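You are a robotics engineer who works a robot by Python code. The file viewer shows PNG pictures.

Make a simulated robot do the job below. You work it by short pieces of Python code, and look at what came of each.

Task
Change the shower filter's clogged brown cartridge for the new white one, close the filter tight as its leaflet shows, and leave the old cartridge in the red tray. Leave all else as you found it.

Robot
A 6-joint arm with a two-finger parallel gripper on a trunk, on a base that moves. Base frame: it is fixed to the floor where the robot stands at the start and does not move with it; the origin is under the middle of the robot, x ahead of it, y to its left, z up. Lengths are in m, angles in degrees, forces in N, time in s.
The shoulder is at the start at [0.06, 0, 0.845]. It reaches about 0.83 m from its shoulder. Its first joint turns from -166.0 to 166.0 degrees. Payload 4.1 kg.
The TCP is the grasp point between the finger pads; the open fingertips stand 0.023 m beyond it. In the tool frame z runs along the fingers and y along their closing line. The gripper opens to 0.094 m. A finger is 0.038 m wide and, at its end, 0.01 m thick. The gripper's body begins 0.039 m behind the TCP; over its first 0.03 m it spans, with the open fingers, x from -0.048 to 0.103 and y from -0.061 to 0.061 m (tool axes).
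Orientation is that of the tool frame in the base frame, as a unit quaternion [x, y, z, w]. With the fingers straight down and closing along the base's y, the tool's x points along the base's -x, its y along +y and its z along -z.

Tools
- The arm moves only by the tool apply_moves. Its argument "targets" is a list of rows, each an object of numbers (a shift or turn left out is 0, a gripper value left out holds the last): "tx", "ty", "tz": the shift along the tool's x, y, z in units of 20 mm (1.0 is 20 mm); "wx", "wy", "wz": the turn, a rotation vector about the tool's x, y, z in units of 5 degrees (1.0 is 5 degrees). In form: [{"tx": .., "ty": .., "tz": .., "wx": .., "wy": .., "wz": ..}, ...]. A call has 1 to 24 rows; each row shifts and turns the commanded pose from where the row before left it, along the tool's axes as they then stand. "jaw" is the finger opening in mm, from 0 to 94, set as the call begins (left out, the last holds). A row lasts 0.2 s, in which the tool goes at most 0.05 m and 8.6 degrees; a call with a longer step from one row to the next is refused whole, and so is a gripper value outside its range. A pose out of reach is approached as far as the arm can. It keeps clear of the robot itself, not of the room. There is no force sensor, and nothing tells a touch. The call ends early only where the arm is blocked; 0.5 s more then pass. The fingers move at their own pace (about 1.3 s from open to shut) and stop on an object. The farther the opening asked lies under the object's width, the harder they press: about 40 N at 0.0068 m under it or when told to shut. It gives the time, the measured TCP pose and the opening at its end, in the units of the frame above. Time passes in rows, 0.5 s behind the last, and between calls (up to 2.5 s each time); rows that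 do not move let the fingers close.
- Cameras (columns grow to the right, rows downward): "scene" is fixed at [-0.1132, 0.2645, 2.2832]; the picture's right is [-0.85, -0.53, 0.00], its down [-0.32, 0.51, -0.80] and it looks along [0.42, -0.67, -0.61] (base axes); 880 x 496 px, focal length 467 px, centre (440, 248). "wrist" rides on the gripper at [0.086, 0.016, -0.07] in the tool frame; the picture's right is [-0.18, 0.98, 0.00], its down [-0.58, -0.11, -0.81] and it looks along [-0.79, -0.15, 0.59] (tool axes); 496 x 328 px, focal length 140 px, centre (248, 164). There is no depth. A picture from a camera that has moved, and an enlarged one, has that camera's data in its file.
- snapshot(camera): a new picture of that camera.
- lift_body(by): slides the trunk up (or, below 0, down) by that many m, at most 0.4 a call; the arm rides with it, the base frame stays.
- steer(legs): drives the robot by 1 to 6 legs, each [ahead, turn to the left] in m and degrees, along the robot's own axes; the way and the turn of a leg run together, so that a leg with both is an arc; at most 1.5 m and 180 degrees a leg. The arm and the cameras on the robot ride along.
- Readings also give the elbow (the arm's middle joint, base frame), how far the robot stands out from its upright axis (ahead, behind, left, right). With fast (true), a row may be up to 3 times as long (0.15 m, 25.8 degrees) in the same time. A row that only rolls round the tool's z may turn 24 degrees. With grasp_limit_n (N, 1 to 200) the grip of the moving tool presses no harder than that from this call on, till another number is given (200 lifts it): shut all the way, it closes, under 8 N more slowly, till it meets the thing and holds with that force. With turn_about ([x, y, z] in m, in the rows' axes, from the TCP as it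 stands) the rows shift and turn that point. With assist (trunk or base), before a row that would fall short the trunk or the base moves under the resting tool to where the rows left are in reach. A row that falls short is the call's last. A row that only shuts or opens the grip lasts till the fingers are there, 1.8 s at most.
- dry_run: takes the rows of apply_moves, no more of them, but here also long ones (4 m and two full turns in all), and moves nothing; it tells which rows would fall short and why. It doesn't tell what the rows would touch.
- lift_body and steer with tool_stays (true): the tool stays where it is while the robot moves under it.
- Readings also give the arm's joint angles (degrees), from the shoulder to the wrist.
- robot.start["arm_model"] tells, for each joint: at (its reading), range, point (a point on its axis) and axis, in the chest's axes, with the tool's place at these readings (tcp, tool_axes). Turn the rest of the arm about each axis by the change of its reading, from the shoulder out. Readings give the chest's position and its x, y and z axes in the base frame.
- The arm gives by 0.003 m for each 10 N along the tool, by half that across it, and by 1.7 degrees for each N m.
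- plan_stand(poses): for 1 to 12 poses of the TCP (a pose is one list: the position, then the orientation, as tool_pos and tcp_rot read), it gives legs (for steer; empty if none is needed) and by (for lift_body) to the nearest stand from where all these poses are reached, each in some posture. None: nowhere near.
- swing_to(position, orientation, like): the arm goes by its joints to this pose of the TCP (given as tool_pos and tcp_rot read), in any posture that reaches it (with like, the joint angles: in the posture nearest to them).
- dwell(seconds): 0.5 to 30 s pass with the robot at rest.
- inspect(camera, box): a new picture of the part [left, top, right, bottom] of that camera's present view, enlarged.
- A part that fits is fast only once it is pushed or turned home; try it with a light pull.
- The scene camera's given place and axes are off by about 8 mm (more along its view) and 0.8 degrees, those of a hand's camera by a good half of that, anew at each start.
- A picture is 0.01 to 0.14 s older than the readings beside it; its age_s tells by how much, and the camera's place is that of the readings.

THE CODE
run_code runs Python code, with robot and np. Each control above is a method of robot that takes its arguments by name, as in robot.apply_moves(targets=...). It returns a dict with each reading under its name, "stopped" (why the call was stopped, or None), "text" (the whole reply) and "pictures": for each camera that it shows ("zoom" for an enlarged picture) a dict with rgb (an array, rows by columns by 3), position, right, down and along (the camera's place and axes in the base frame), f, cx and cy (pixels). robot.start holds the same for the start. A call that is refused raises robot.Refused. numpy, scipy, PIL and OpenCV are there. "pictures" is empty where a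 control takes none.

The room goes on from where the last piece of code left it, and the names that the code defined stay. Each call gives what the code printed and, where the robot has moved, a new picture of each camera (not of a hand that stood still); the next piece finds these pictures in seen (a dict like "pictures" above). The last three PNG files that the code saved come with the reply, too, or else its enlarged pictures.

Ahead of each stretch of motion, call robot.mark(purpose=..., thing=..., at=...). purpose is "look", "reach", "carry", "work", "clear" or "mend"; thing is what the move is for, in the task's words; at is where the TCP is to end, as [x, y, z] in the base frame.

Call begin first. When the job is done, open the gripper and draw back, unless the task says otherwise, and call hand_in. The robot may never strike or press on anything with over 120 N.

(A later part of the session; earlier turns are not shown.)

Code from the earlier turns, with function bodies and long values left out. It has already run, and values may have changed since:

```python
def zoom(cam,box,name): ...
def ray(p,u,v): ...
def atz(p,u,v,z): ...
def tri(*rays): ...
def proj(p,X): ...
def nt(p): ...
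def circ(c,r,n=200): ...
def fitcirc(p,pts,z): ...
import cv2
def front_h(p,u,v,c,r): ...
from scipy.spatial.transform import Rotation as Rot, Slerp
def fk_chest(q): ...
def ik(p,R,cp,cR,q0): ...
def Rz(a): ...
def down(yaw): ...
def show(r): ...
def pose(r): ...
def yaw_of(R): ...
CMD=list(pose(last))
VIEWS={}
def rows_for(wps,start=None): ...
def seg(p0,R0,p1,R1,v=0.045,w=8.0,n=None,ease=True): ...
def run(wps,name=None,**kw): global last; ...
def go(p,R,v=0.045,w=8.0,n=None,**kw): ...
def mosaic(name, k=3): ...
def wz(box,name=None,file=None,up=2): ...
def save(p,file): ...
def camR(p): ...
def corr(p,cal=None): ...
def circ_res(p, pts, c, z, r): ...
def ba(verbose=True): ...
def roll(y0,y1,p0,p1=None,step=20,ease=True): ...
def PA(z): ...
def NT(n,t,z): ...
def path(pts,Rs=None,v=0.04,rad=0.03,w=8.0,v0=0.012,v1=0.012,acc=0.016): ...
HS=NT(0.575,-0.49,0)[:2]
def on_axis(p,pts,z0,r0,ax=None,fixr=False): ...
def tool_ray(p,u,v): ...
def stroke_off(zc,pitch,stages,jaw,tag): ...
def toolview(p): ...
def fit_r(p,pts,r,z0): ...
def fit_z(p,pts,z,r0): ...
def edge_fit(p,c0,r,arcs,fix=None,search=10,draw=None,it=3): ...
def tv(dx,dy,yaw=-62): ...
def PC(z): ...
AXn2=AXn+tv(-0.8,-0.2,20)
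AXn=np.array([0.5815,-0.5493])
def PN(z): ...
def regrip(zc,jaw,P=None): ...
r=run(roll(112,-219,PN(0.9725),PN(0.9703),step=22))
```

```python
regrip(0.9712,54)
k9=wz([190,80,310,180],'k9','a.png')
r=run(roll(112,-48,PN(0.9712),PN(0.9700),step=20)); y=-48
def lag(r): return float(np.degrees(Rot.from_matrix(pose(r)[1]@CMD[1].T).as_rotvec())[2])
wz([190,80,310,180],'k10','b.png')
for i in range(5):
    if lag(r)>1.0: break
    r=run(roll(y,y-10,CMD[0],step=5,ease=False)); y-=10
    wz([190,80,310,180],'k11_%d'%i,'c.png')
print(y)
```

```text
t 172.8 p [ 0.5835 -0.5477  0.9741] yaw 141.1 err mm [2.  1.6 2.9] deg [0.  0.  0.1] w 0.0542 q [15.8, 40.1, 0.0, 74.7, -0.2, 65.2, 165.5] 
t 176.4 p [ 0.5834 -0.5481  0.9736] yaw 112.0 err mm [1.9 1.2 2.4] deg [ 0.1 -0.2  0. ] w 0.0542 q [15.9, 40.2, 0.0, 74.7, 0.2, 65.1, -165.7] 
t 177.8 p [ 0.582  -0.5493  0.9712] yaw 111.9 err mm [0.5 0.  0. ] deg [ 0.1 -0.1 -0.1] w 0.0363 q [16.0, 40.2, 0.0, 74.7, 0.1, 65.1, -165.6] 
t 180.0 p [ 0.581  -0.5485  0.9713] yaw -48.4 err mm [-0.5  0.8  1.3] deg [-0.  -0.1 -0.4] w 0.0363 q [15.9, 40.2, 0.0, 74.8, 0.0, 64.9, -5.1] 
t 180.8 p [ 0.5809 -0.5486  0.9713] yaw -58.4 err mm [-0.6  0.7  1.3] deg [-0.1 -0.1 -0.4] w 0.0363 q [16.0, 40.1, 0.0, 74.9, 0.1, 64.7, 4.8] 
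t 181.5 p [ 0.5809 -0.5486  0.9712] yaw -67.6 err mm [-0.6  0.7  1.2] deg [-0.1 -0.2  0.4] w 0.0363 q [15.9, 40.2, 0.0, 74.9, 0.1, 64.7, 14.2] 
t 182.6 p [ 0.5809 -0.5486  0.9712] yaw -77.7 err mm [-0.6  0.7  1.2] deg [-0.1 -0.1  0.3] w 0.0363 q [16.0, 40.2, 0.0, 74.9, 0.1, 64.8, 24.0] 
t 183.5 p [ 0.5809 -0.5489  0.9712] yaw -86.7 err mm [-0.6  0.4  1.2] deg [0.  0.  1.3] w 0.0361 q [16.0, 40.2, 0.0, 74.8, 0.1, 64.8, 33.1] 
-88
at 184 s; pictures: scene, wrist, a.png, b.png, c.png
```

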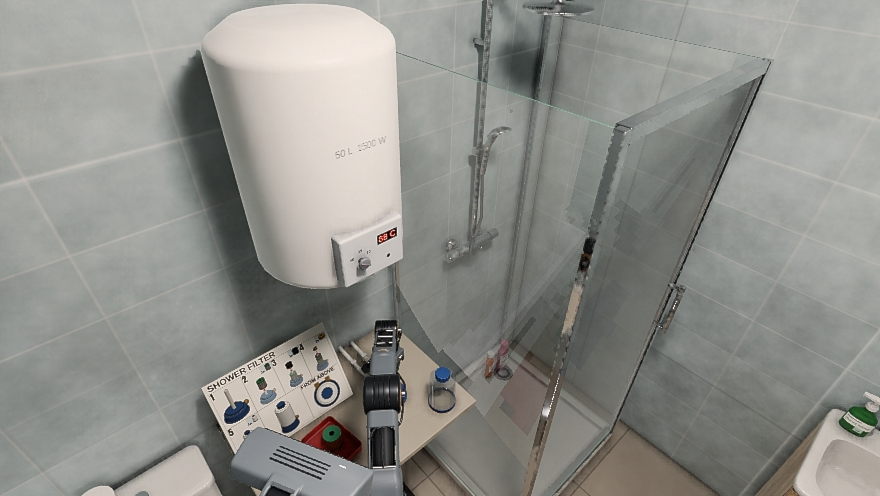

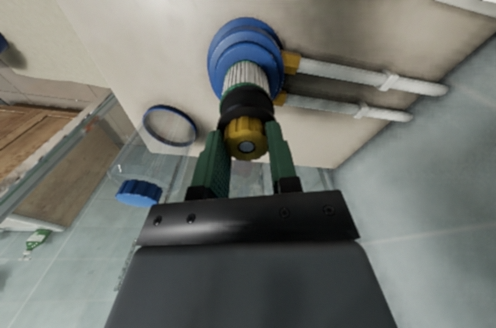

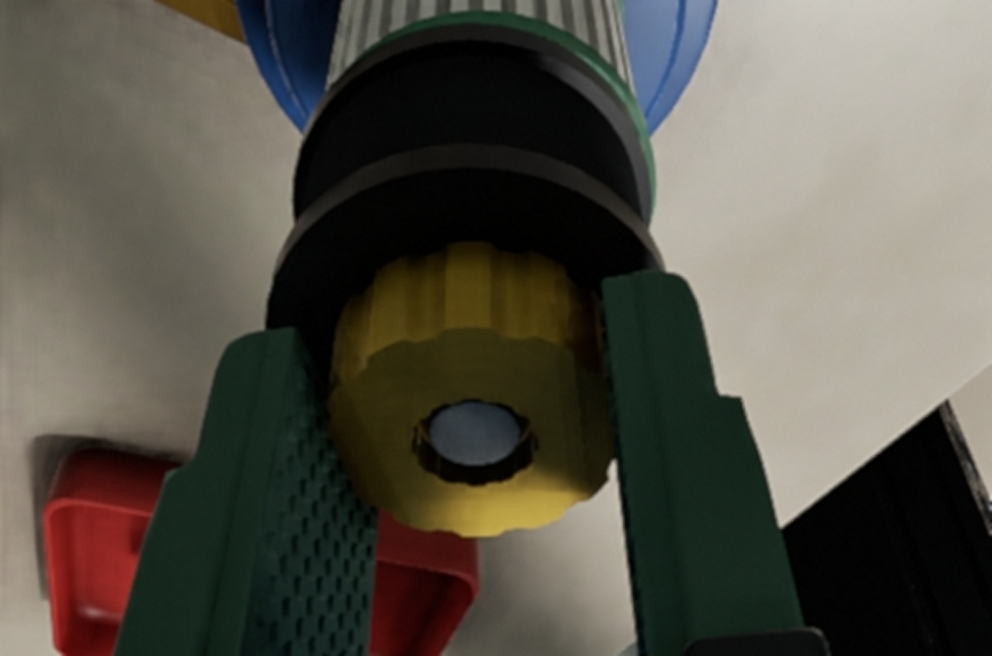

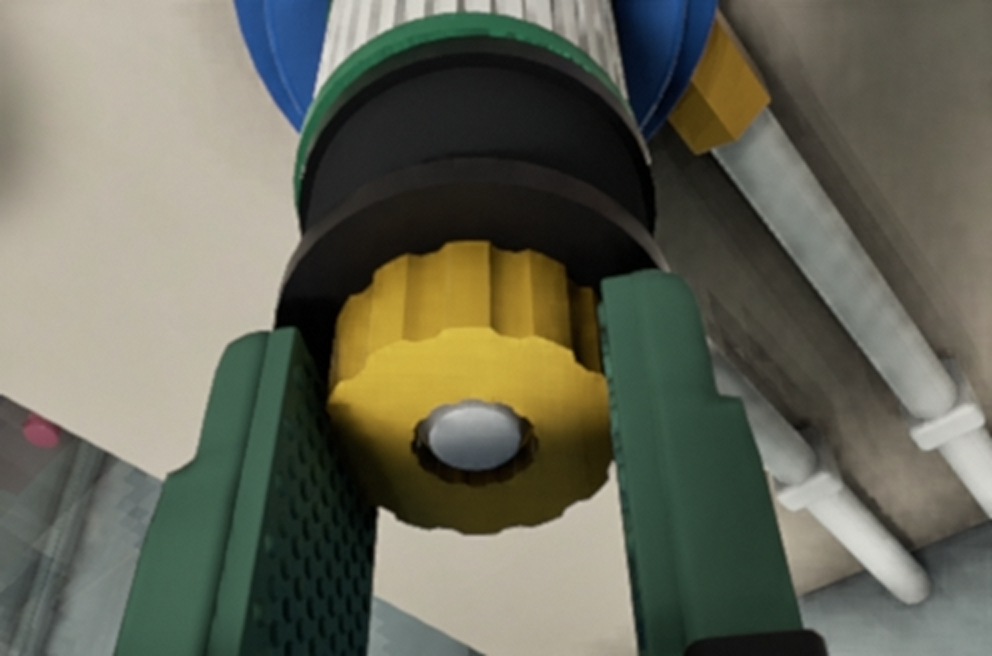

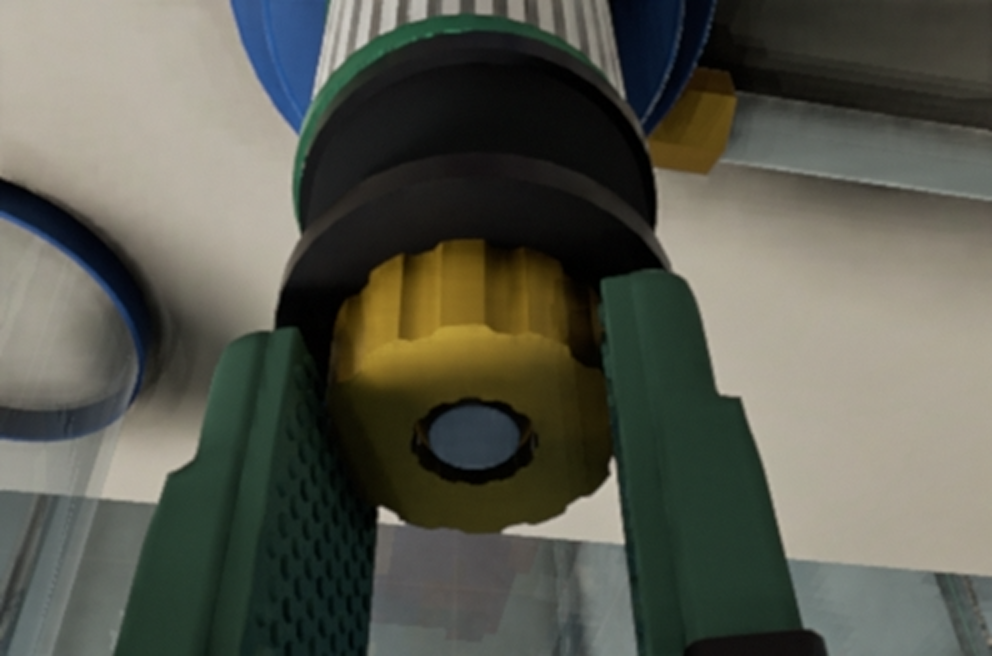

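```python
r=run(roll(y,y-8,CMD[0],step=4,ease=False)); y-=8
wz([190,80,310,180],'k12','a.png');
```

```text
t 184.4 p [ 0.5809 -0.5484  0.9713] yaw -94.1 err mm [-0.6  0.9  1.3] deg [0.  0.2 1.9] w 0.0363 q [15.9, 40.1, 0.0, 74.9, -0.2, 64.9, 40.8]
at 184 s; pictures: scene, wrist, a.png
```

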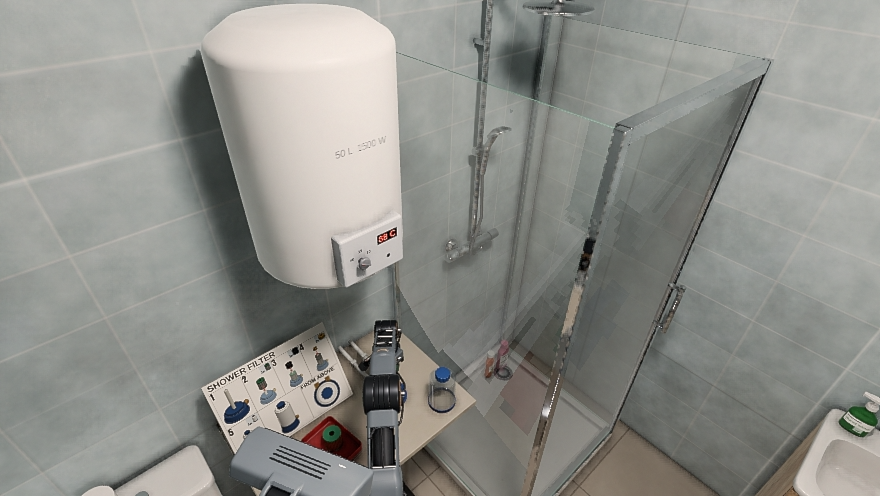

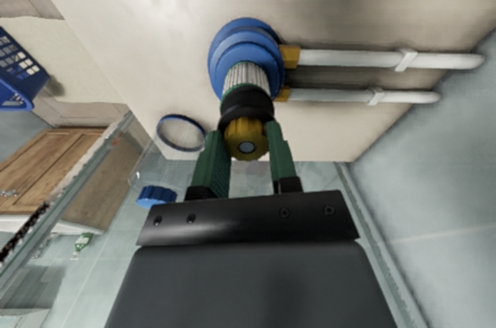

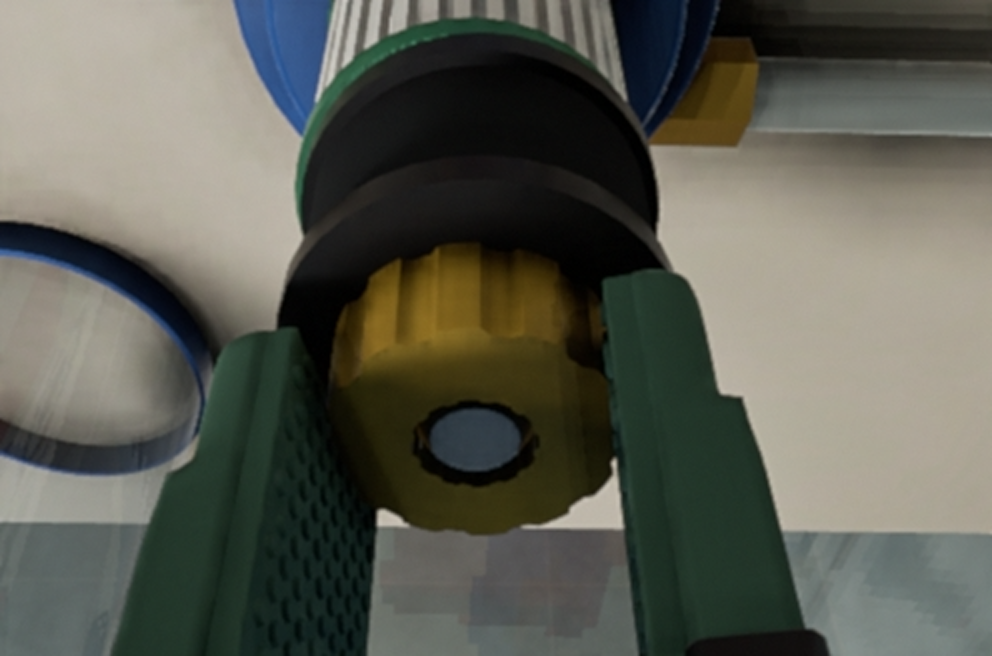

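```python
from PIL import ImageDraw
def prof(nm):
    p=VIEWS[nm]; im=p['rgb'].astype(float); col=im[380:520,462:488].mean(1); g=np.linalg.norm(np.gradient(col,axis=0),axis=1)
    from scipy.signal import find_peaks
    pk,_=find_peaks(g,height=g.max()*.15,distance=5); out=[]
    for k in pk:
        a_,b_,c_=g[k-1:k+2]; out.append(round(380+k+.5*(a_-c_)/(a_-2*b_+c_),1))
    return out
names=['m0','m1','m2','k8','k10','k11_3','k12']
for nm in names: print(nm,prof(nm))
tiles=[cv2.resize(VIEWS[nm]['rgb'][385:500,400:550],None,fx=3,fy=3,interpolation=cv2.INTER_CUBIC) for nm in ['m0','m1','m2','k8','k11_3','k12']]
save(np.vstack([np.hstack(tiles[:3]),np.hstack(tiles[3:])]),'a.png')
```

```text
m0 [np.float64(400.5), np.float64(407.1), np.float64(470.7), np.float64(485.3)]
m1 [np.float64(400.8), np.float64(406.3), np.float64(469.4), np.float64(484.9)]
m2 [np.float64(402.5), np.float64(407.5), np.float64(437.7), np.float64(445.3), np.float64(450.9), np.float64(456.9), np.float64(465.2), np.float64(486.3)]
k8 [np.float64(403.9), np.float64(465.2), np.float64(486.0)]
k10 [np.float64(399.1), np.float64(407.1), np.float64(420.2), np.float64(428.8), np.float64(436.0), np.float64(441.3), np.float64(445.8), np.float64(469.0), np.float64(485.1)]
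k11_3 [np.float64(398.2), np.float64(405.9), np.float64(468.8), np.float64(483.6)]
k12 [np.float64(401.0), np.float64(408.4), np.float64(470.7), np.float64(485.5)]
at 184 s; pictures: a.png
```

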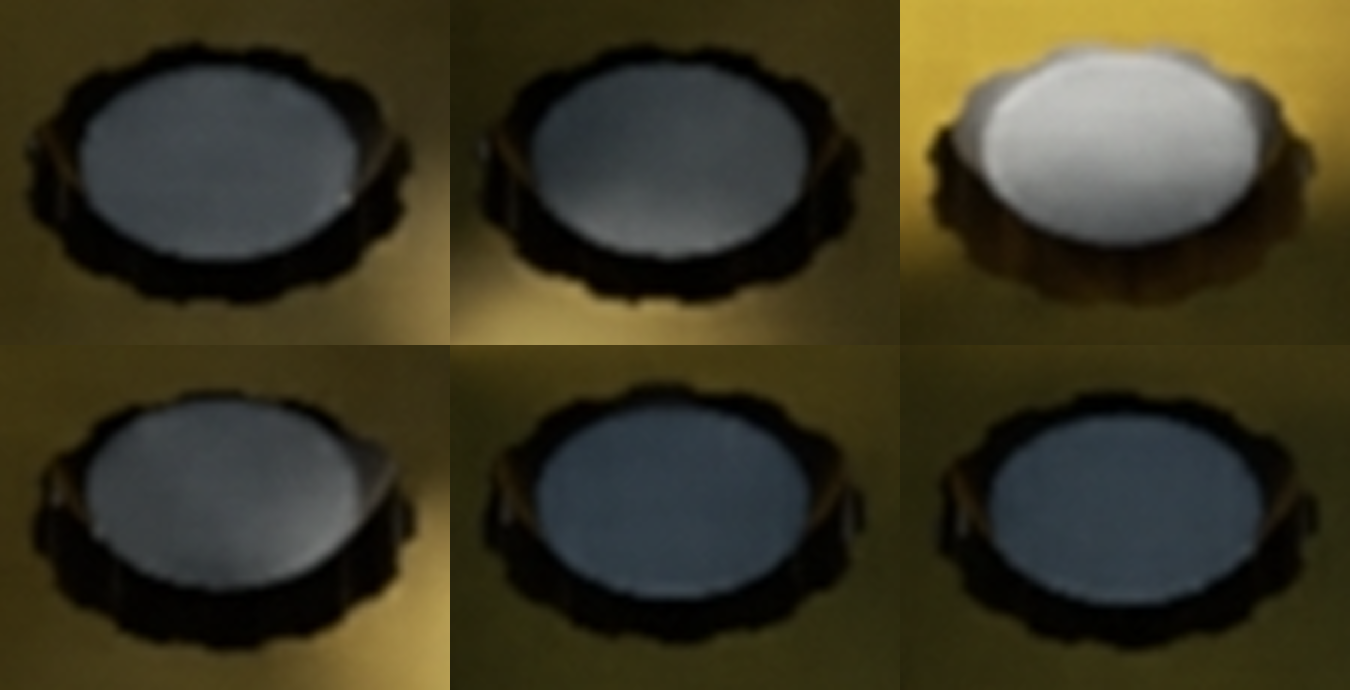

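```python
robot.mark(purpose='clear',thing="brass nut",at=[*AXn,1.02])
r=run([(PN(0.9708),down(-95))]*3,jaw=60)
robot.mark(purpose='reach',thing="shower filter's housing",at=[*HS,0.971])
wps=path([PN(1.025),np.r_[HS,1.025],np.r_[HS,0.971]],[down(-95)]*3,rad=0.02,v1=0.006,acc=0.012)
r=run(wps,jaw=74)
u0=wz([190,10,310,180],'u0','a.png')
```

```text
t 185.8 p [ 0.5817 -0.5491  0.9733] yaw -95.2 err mm [0.2 0.2 2.5] deg [ 0.   0.  -0.2] w 0.0603 q [15.9, 40.1, 0.0, 74.6, -0.1, 65.1, 41.8] 
t 188.3 p [ 0.4136 -0.6306  0.9736] yaw -95.2 err mm [0.3 1.8 2.6] deg [-0.1 -0.1 -0.2] w 0.0744 q [35.5, 39.5, 0.0, 75.7, 0.1, 64.7, 22.0]
at 188 s; pictures: scene, wrist, a.png
```

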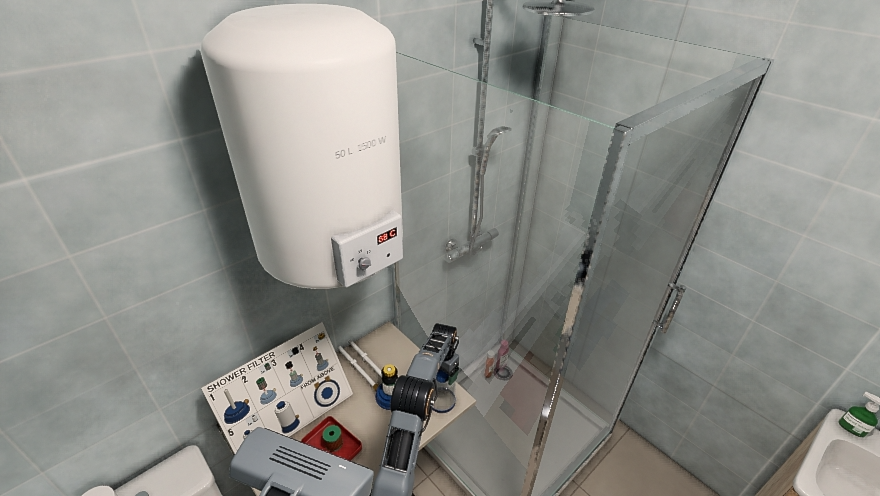

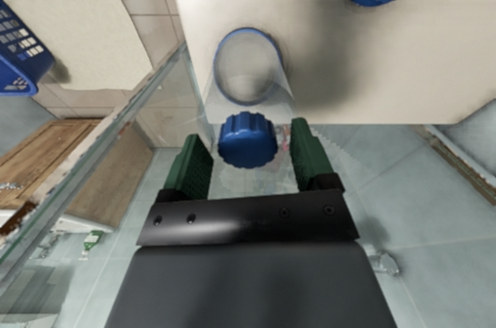

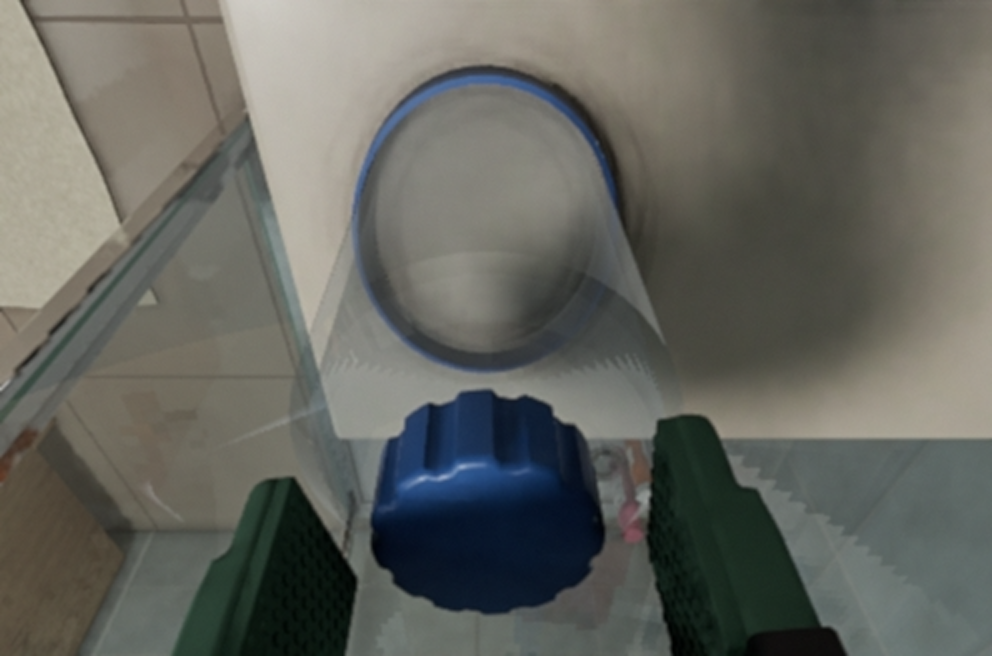

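```python
HS2=HS+tv(0,0.9,-95)
r=run([(np.r_[HS2,0.9698],down(-95))])
r=run([(CMD[0],CMD[1])],jaw=0)
u1=wz([190,10,310,180],'u1','a.png')
robot.mark(purpose='carry',thing="shower filter's housing",at=[*AXn,1.007])
wps=path([np.r_[HS2,1.168],PN(1.168),PN(1.135)],[down(-70),down(-25),down(-20)],v=0.04,rad=0.022,v0=0.008,acc=0.01,v1=0.008)
r=run(wps)
u2=wz([190,0,310,130],'u2','b.png')
```

```text
t 188.8 p [ 0.415  -0.6313  0.9734] yaw -95.2 err mm [0.8 1.2 3.6] deg [-0.1 -0.1 -0.2] w 0.0744 q [35.5, 39.8, 0.0, 75.3, 0.1, 64.7, 22.0] 
t 190.1 p [ 0.4148 -0.6313  0.9733] yaw -95.2 err mm [0.6 1.2 3.5] deg [-0.1 -0.1 -0.2] w 0.05 q [35.6, 39.8, 0.0, 75.4, 0.1, 64.7, 22.0] 
t 193.4 p [ 0.5802 -0.5512  1.1372] yaw -20.0 err mm [-1.3 -1.9  2.2] deg [ 0.2 -0.3 -0. ] w 0.05 q [16.2, 36.6, 0.0, 52.5, 0.3, 90.9, -33.7]
at 193 s; pictures: scene, wrist, a.png, b.png
```

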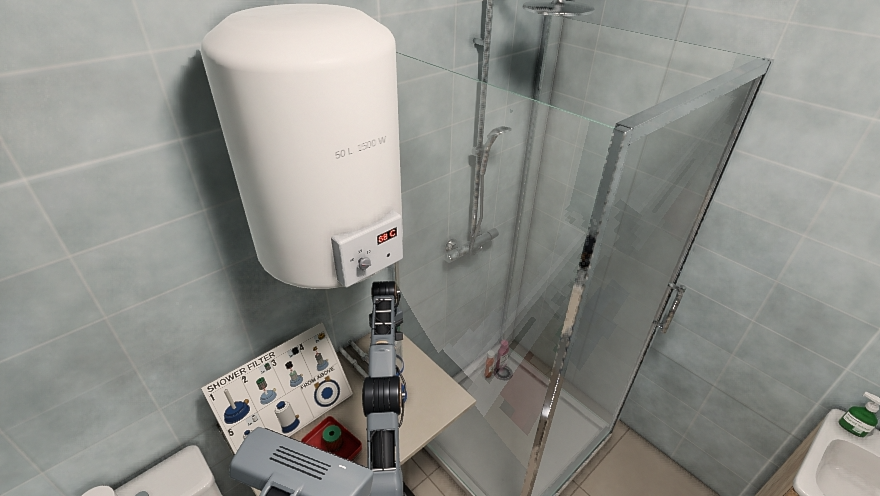

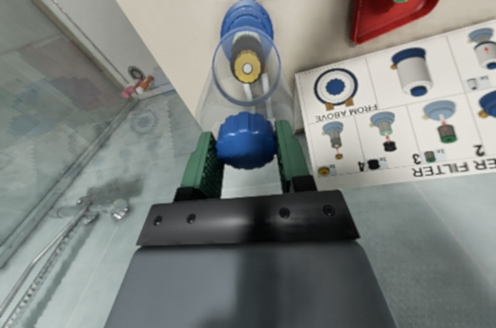

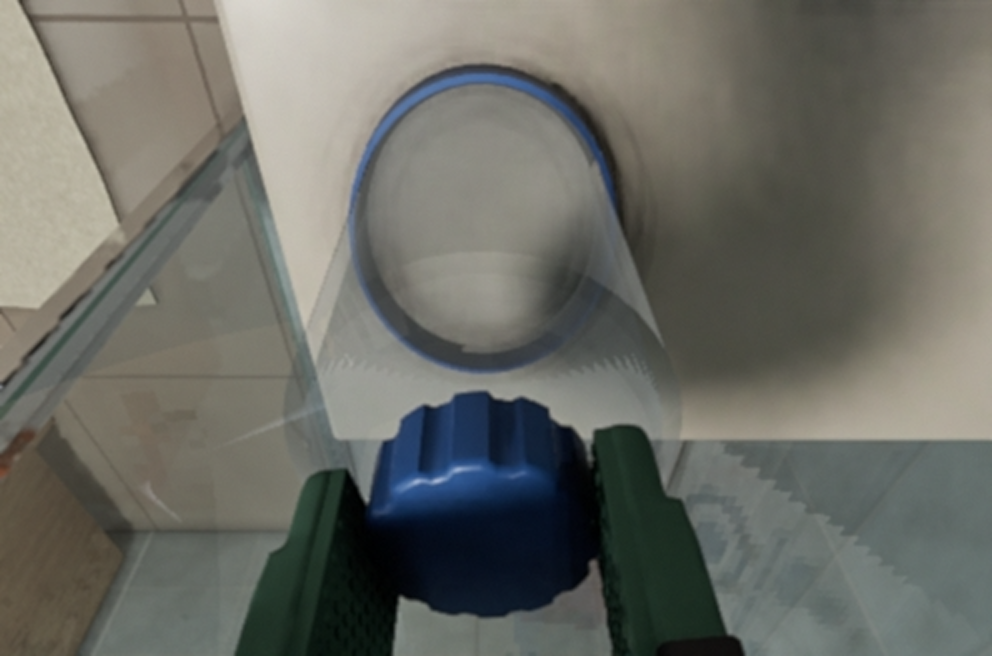

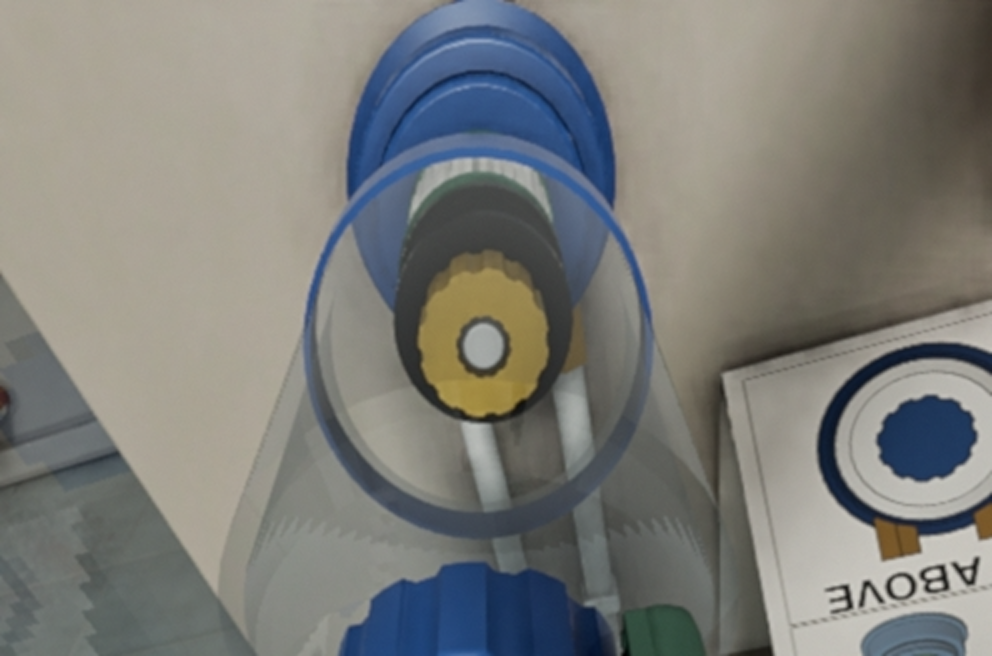

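```python
r=go(PN(1.023),down(-20),v=0.022)
u3=wz([190,0,310,110],'u3','a.png')
```

```text
t 195.1 p [ 0.5813 -0.5479  1.0259] yaw -20.1 err mm [-0.2  1.4  2.9] deg [ 0.2 -0.3 -0.1] w 0.05 q [16.0, 37.1, 0.0, 70.7, 0.3, 72.2, -33.5]
at 195 s; pictures: scene, wrist, a.png
```

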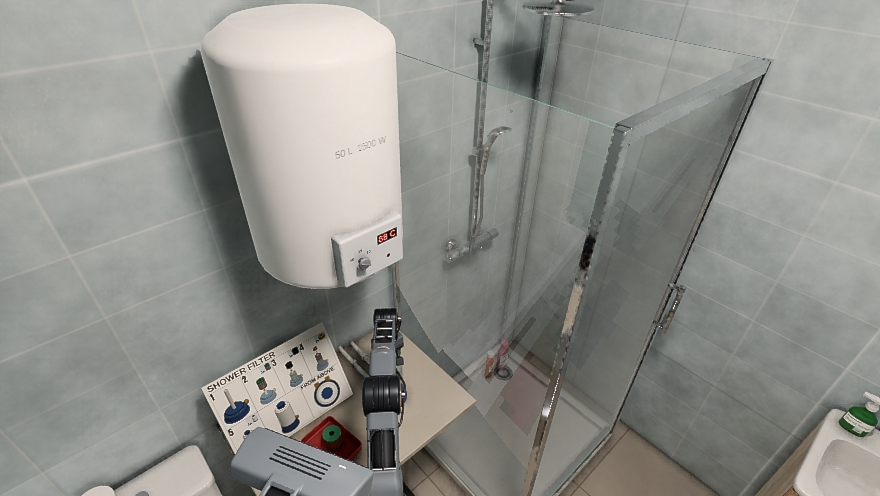

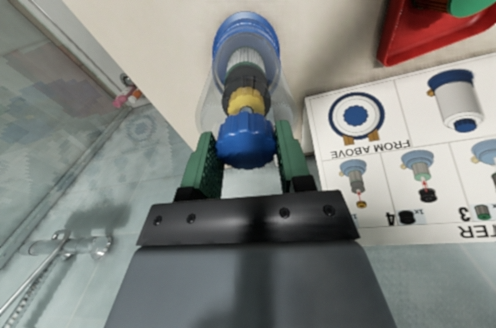

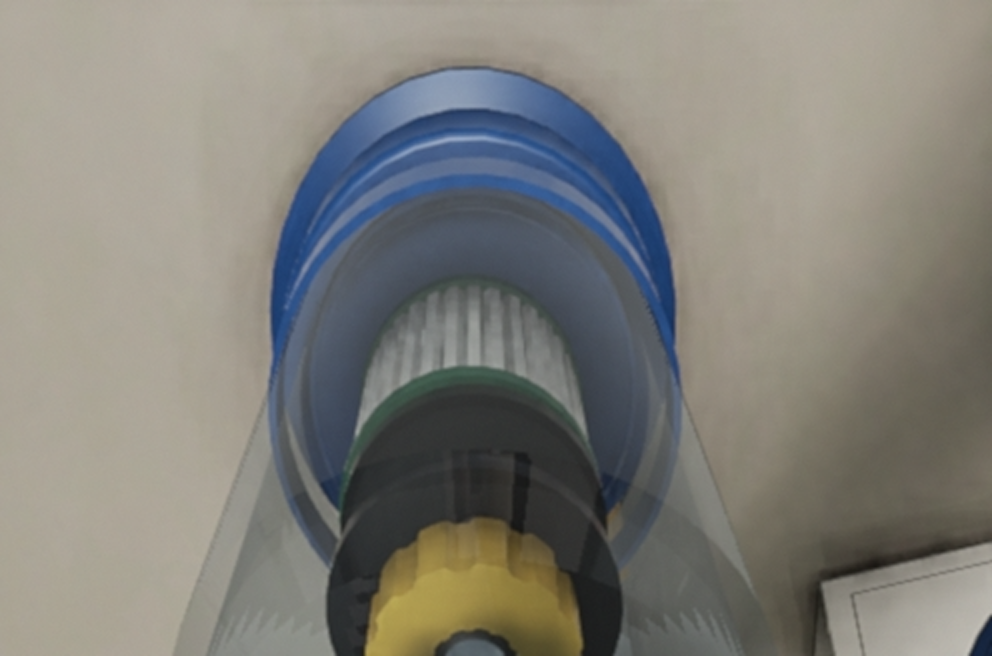

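```python
d1=u3['rgb'].copy(); d2=VIEWS['g2b']['rgb'].copy()
print('now flange',edge_fit(u3,(0,0,0.8085-1.0255),.058,[(110,250)],fix='z',search=14,draw=d1))
print('ref flange',edge_fit(VIEWS['g2b'],(0,0,0.8085-1.0028),.058,[(110,250)],fix='z',search=14,draw=d2))
print('now ring',fit_z(u3,[(269,400),(290,310),(350,225),(410,186),(475,173),(540,186),(600,226),(660,312),(682,400),(660,520),(292,520)],-.1545,.049))
print('ref ring',fit_z(VIEWS['g2b'],[(185,560),(220,420),(300,312),(390,252),(470,238),(550,252),(640,312),(720,420),(755,560)],-.1535,.049))
save(d1,'a.png');save(d2,'b.png')
```

```text
now flange (array([  -0.1848,   -2.5367, -217.    ,   57.1082]), 0.77)
ref flange (array([   0.6165,   -0.9836, -194.3   ,   57.6713]), 0.57)
now ring (array([-0.41, -1.61, 49.53]), np.float64(3.3))
ref ring (array([ 0.69, -0.95, 49.07]), np.float64(3.8))
at 195 s; pictures: a.png, b.png
```

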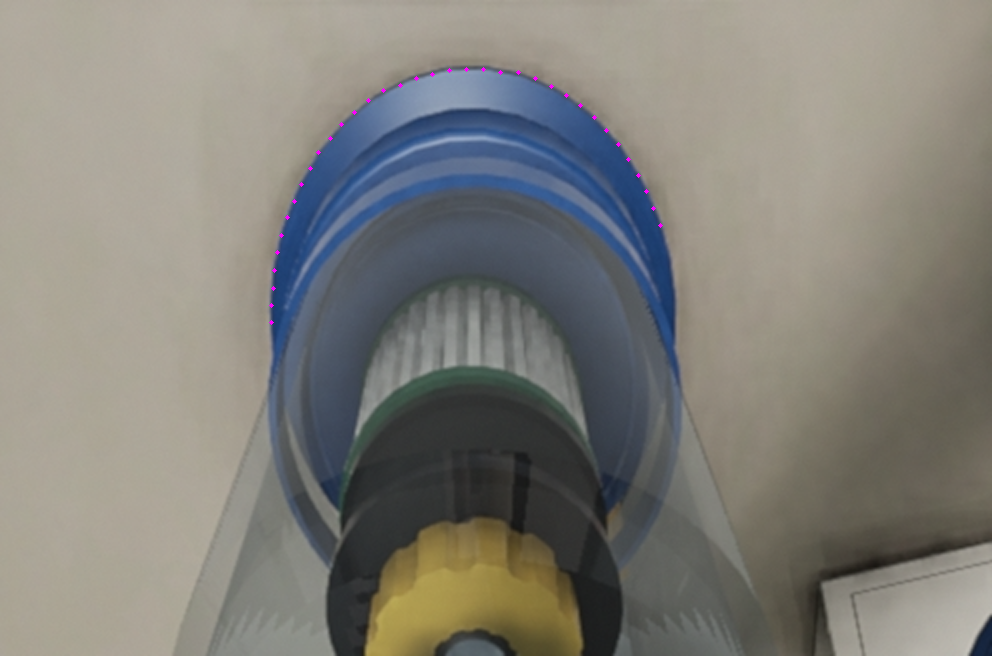

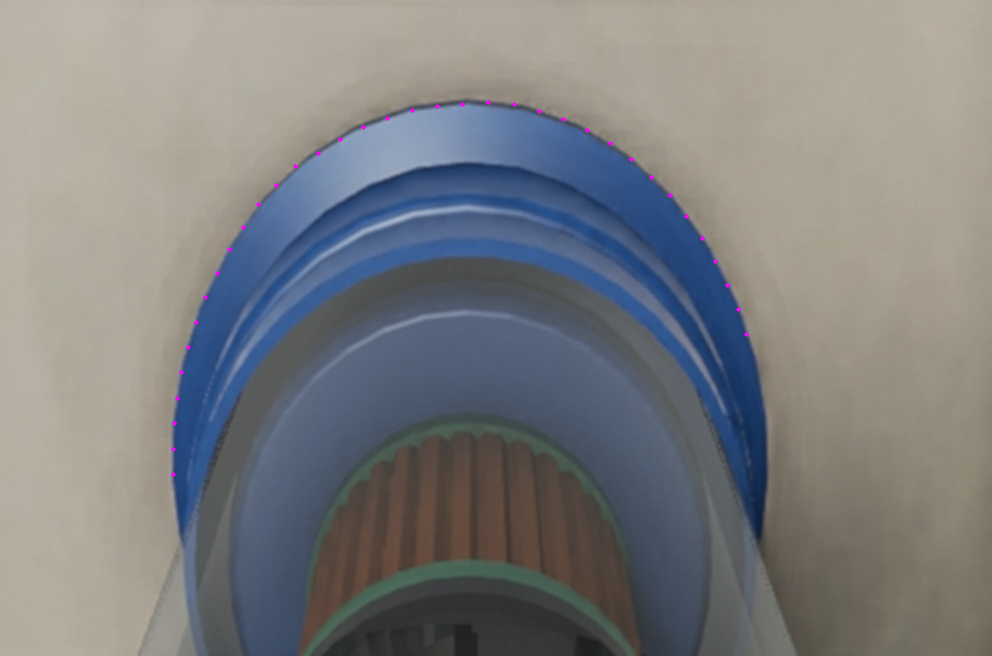

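```python
AXh=AXn+tv(0,-0.7,-20)
r=go(np.r_[AXh,1.0035],down(-20),v=0.005)
u4=wz([190,0,310,80],'u4','a.png'); u5=wz([170,70,330,176],'u5','b.png')
```

```text
t 196.3 p [ 0.5812 -0.5489  1.0086] yaw -20.1 err mm [-0.1  1.1  5.1] deg [ 0.3 -0.4 -0.1] w 0.05 q [16.1, 38.2, 0.0, 71.8, 0.4, 70.0, -33.6]
at 196 s; pictures: scene, wrist, a.png, b.png
```

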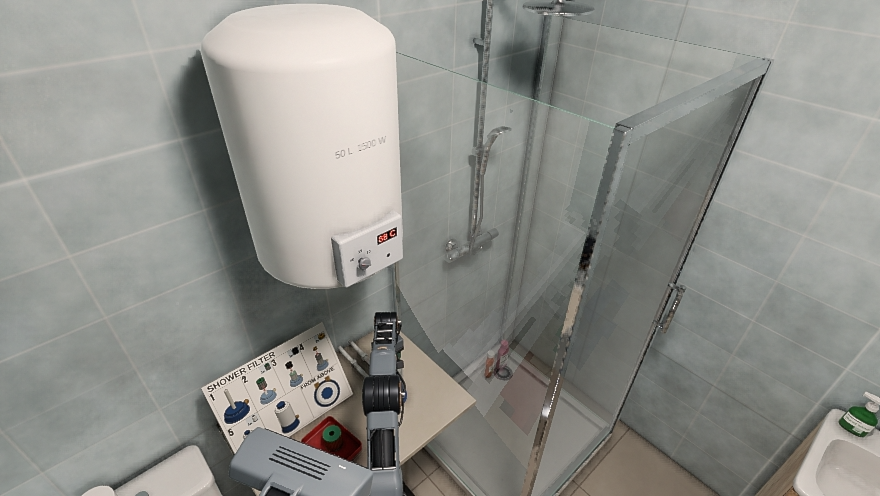

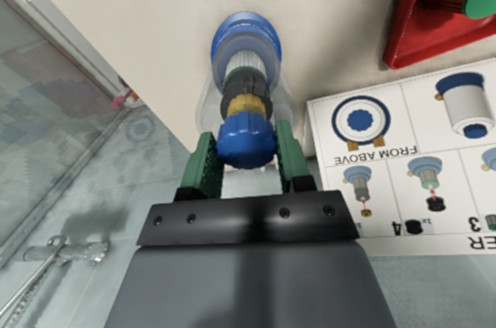

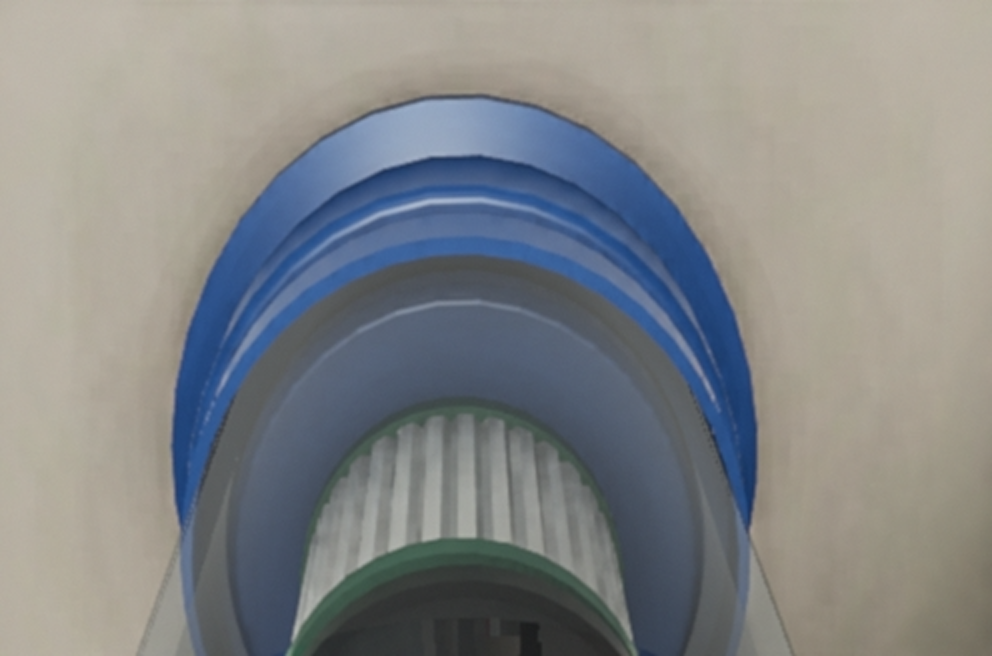

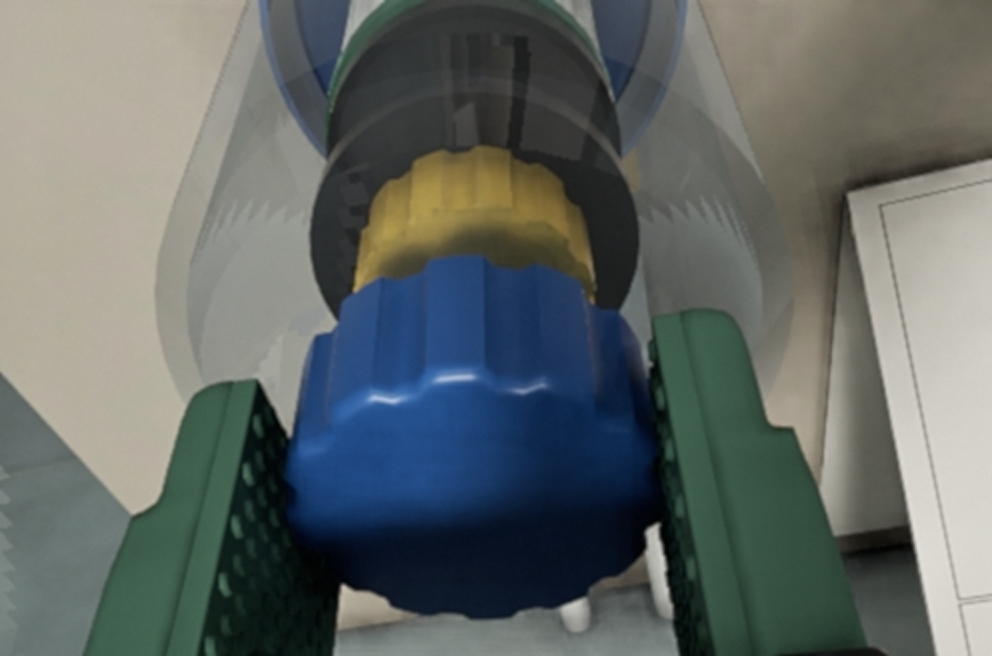

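```python
robot.mark(purpose='work',thing="shower filter's housing",at=[*AXn,1.0])
AXn=np.array([0.5815,-0.5497])
r=run(roll(-20,-219,CMD[0],PN(1.0015),step=20))
u6=wz([190,0,310,80],'u6','a.png'); u7=wz([170,70,330,176],'u7','b.png')
```

```text
t 198.9 p [ 0.5821 -0.5493  1.0071] yaw 141.2 err mm [0.6 0.4 5.6] deg [-0.3  0.1  0.2] w 0.05 q [15.9, 38.1, 0.0, 72.1, -0.2, 69.6, 165.4]
at 199 s; pictures: scene, wrist, a.png, b.png
```

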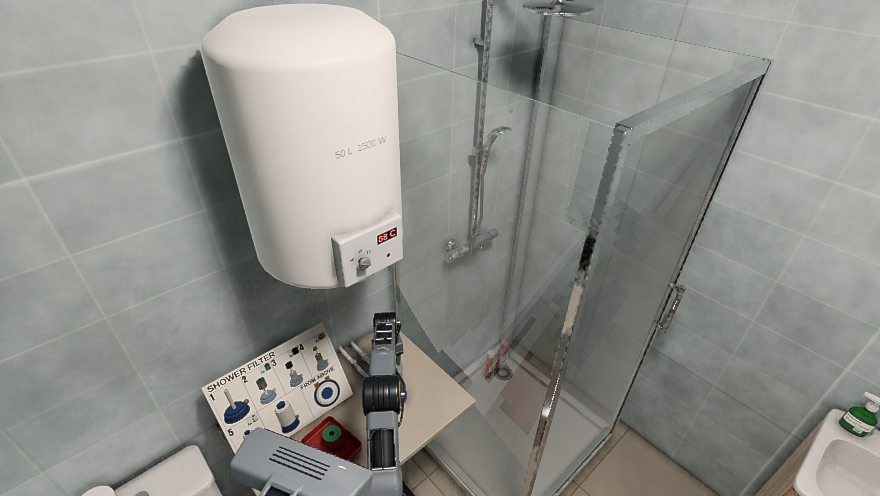

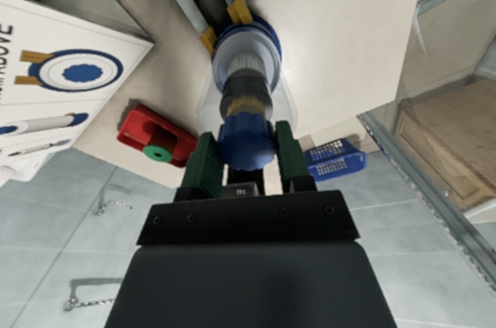

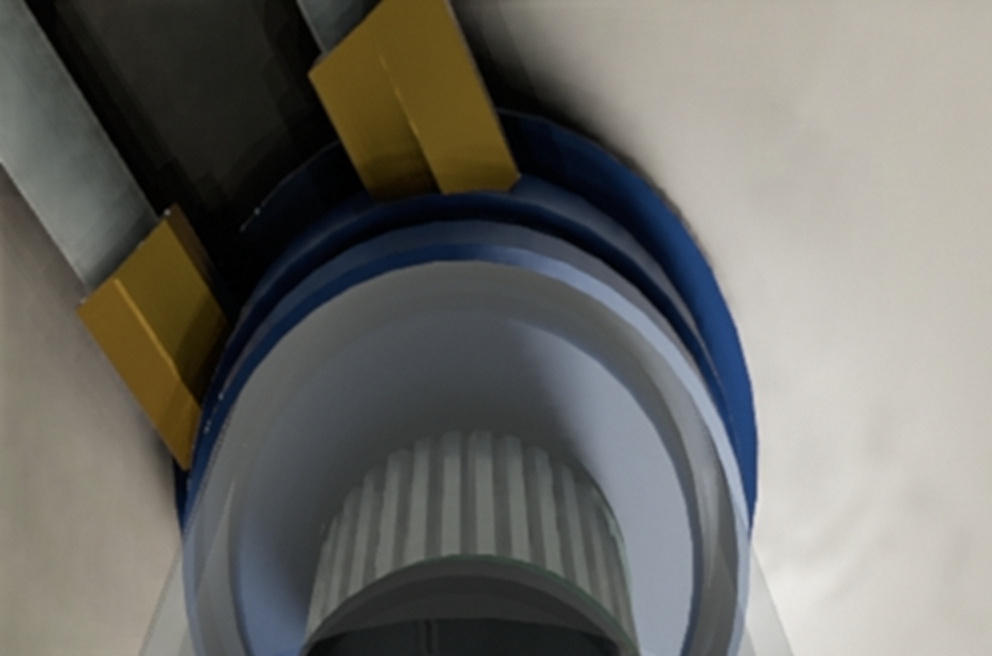

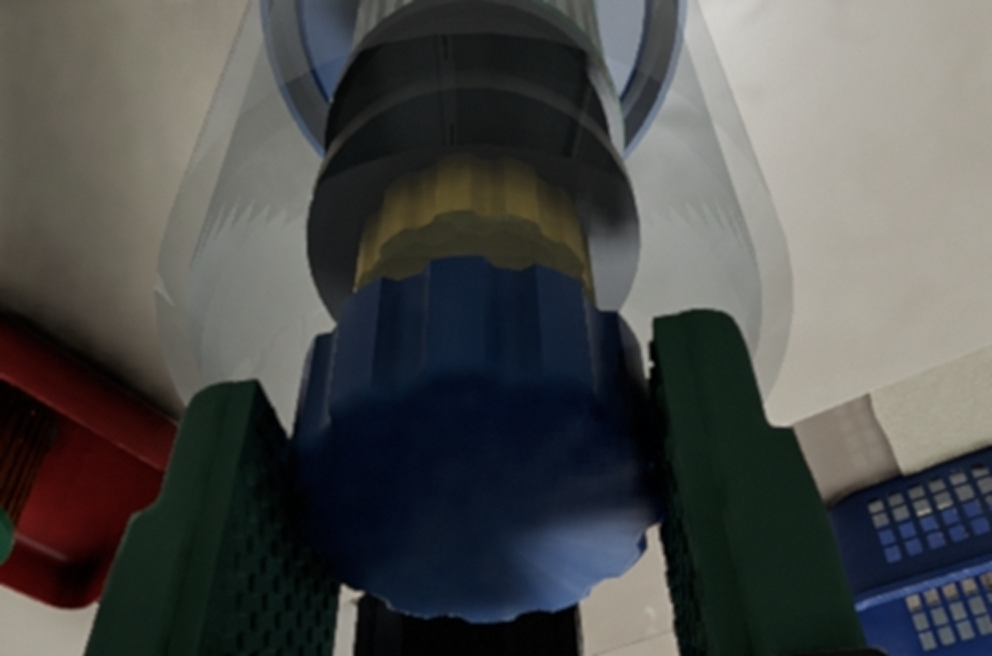

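```python
regrip(1.0032,68)
wz([170,70,330,176],'u8','a.png')
r=run(roll(112,-219,PN(1.0032),PN(0.9988),step=22))
u9=wz([170,70,330,176],'u9','b.png'); wz([190,0,310,80],'u10','c.png');
```

```text
t 199.6 p [ 0.5807 -0.5494  1.0043] yaw 141.1 err mm [-0.8  0.3  1.1] deg [ 0.  -0.3  0.1] w 0.0677 q [16.1, 38.2, 0.0, 72.4, 0.2, 69.3, 165.1] 
t 203.1 p [ 0.5812 -0.55    1.0067] yaw 112.3 err mm [-0.3 -0.3  3.5] deg [0.1 0.1 0.3] w 0.0677 q [16.0, 38.4, 0.0, 72.0, -0.1, 69.8, -165.8] 
t 204.5 p [ 0.5819 -0.549   1.006 ] yaw 112.2 err mm [0.4 0.7 2.8] deg [ 0.1 -0.1  0.2] w 0.0503 q [16.0, 38.4, 0.0, 72.0, 0.0, 69.7, -165.8] 
t 208.3 p [ 0.5814 -0.5498  1.003 ] yaw 140.7 err mm [-0.1 -0.1  4.2] deg [ 0.1  0.1 -0.3] w 0.0503 q [16.0, 38.6, 0.0, 72.2, 0.0, 69.3, 165.7]
at 208 s; pictures: scene, wrist, a.png, b.png, c.png
```

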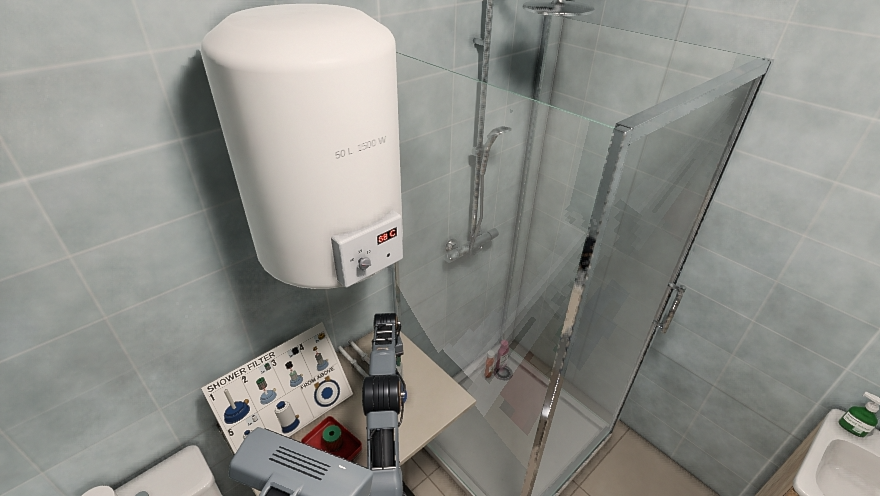

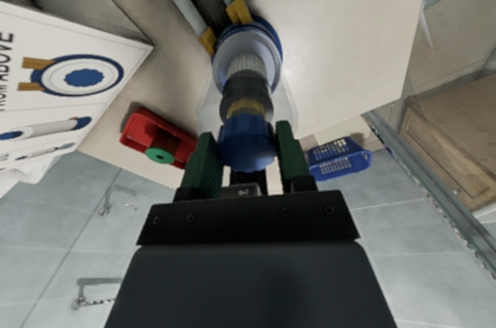

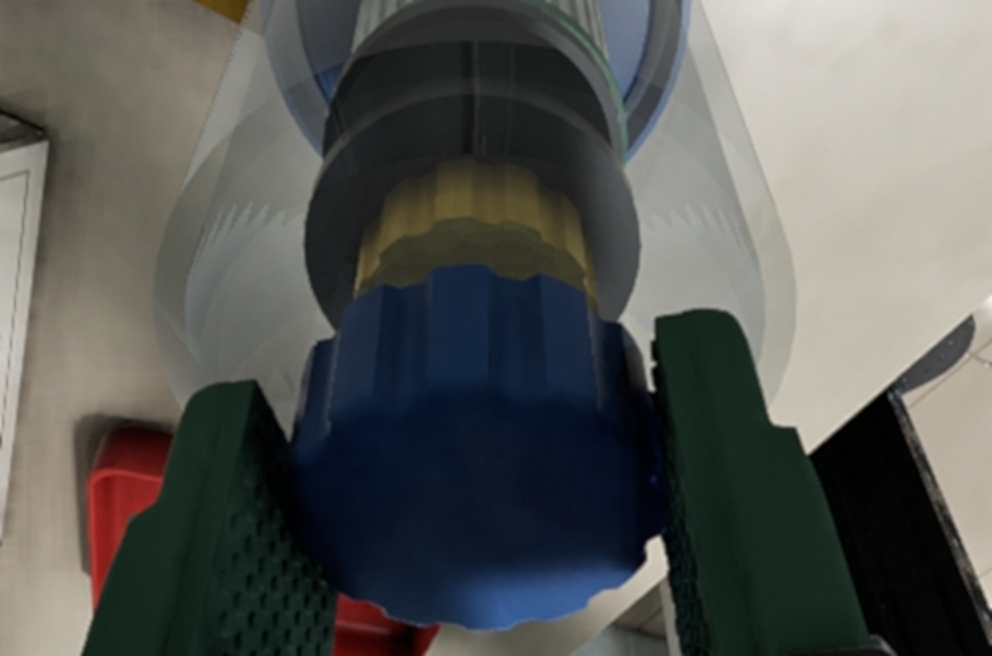

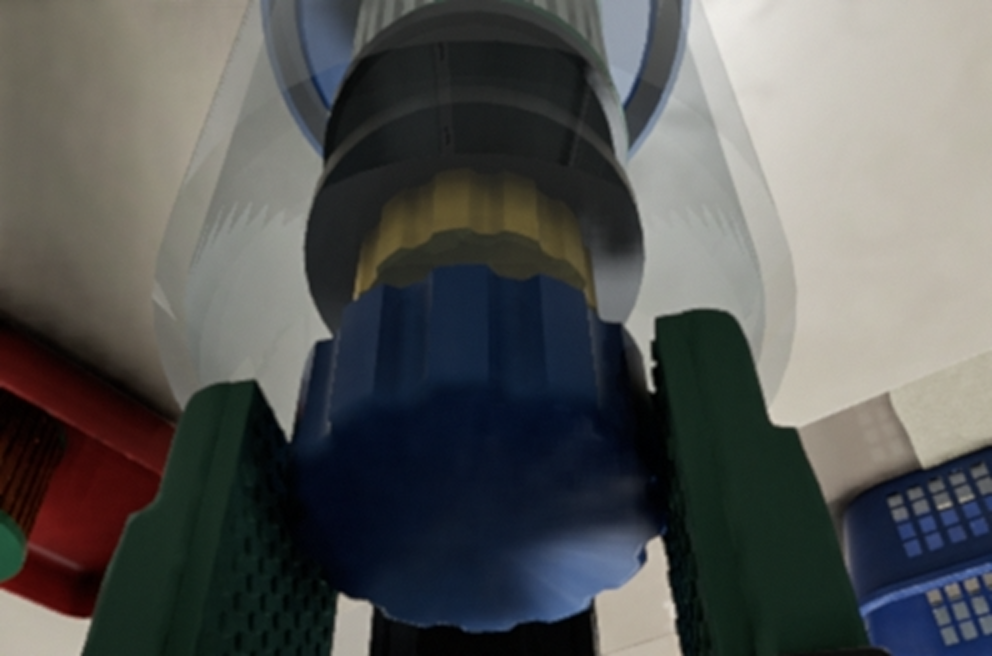

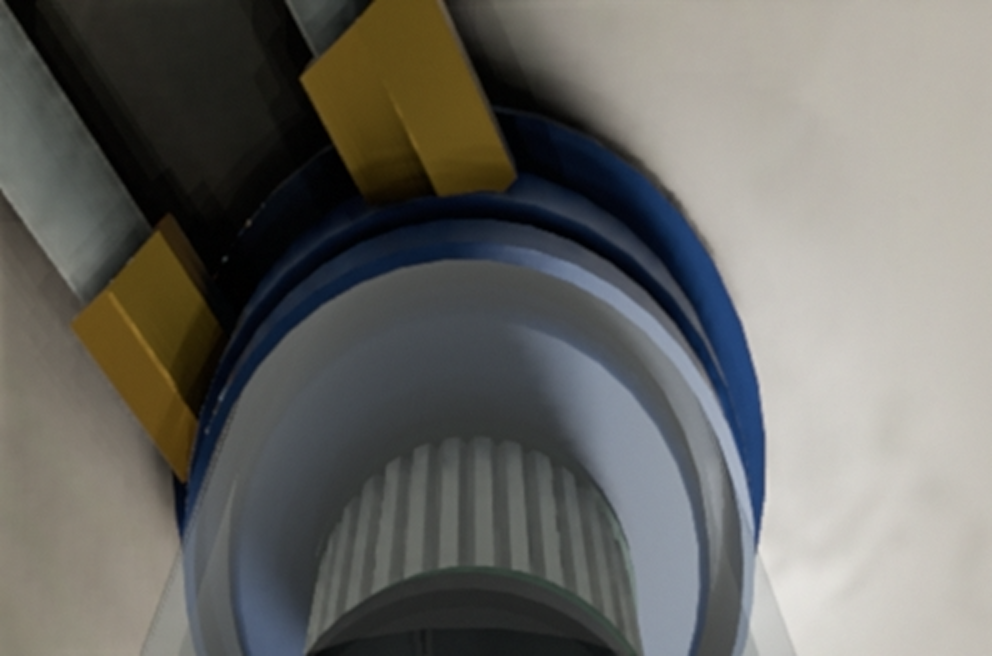

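```python
regrip(0.9997,68)
wz([170,70,330,176],'v0','a.png')
r=run(roll(112,-60,PN(0.9997),PN(0.9972),step=20)); y=-60
wz([170,70,330,176],'v1','b.png')
for i in range(6):
    if lag(r)>1.0: break
    r=run(roll(y,y-10,CMD[0],step=5,ease=False)); y-=10
    wz([170,70,330,176],'v2_%d'%i,'c.png')
print(y)
```

```text
t 209.5 p [ 0.5816 -0.5487  1.0019] yaw 140.7 err mm [0.1 1.  2.2] deg [ 0.1  0.1 -0.3] w 0.0682 q [16.0, 38.5, 0.0, 72.4, 0.0, 69.1, 165.7] 
t 213.1 p [ 0.5807 -0.5499  1.0026] yaw 112.2 err mm [-0.8 -0.2  2.9] deg [-0.   0.2  0.2] w 0.0682 q [16.0, 38.5, 0.0, 72.3, -0.1, 69.3, -165.7] 
t 215.0 p [ 0.5818 -0.549   1.0023] yaw 112.2 err mm [0.3 0.7 2.6] deg [0.  0.  0.2] w 0.0503 q [16.0, 38.5, 0.0, 72.3, 0.0, 69.2, -165.8] 
t 217.4 p [ 0.5822 -0.5484  1.0014] yaw -59.3 err mm [0.7 1.3 4.2] deg [-0.1  0.1  0.7] w 0.0499 q [16.0, 38.4, 0.0, 72.8, 0.1, 68.7, 5.7] 
t 218.1 p [ 0.5823 -0.5484  1.0013] yaw -69.1 err mm [0.8 1.3 4.1] deg [-0.1 -0.1  0.9] w 0.0499 q [16.0, 38.4, 0.0, 72.8, 0.0, 68.6, 15.5] 
t 218.8 p [ 0.5823 -0.5484  1.0013] yaw -78.7 err mm [0.8 1.3 4.1] deg [-0.1  0.1  1.3] w 0.0499 q [15.9, 38.4, 0.0, 72.8, 0.0, 68.6, 25.3] 
-80
at 219 s; pictures: scene, wrist, a.png, b.png, c.png
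```

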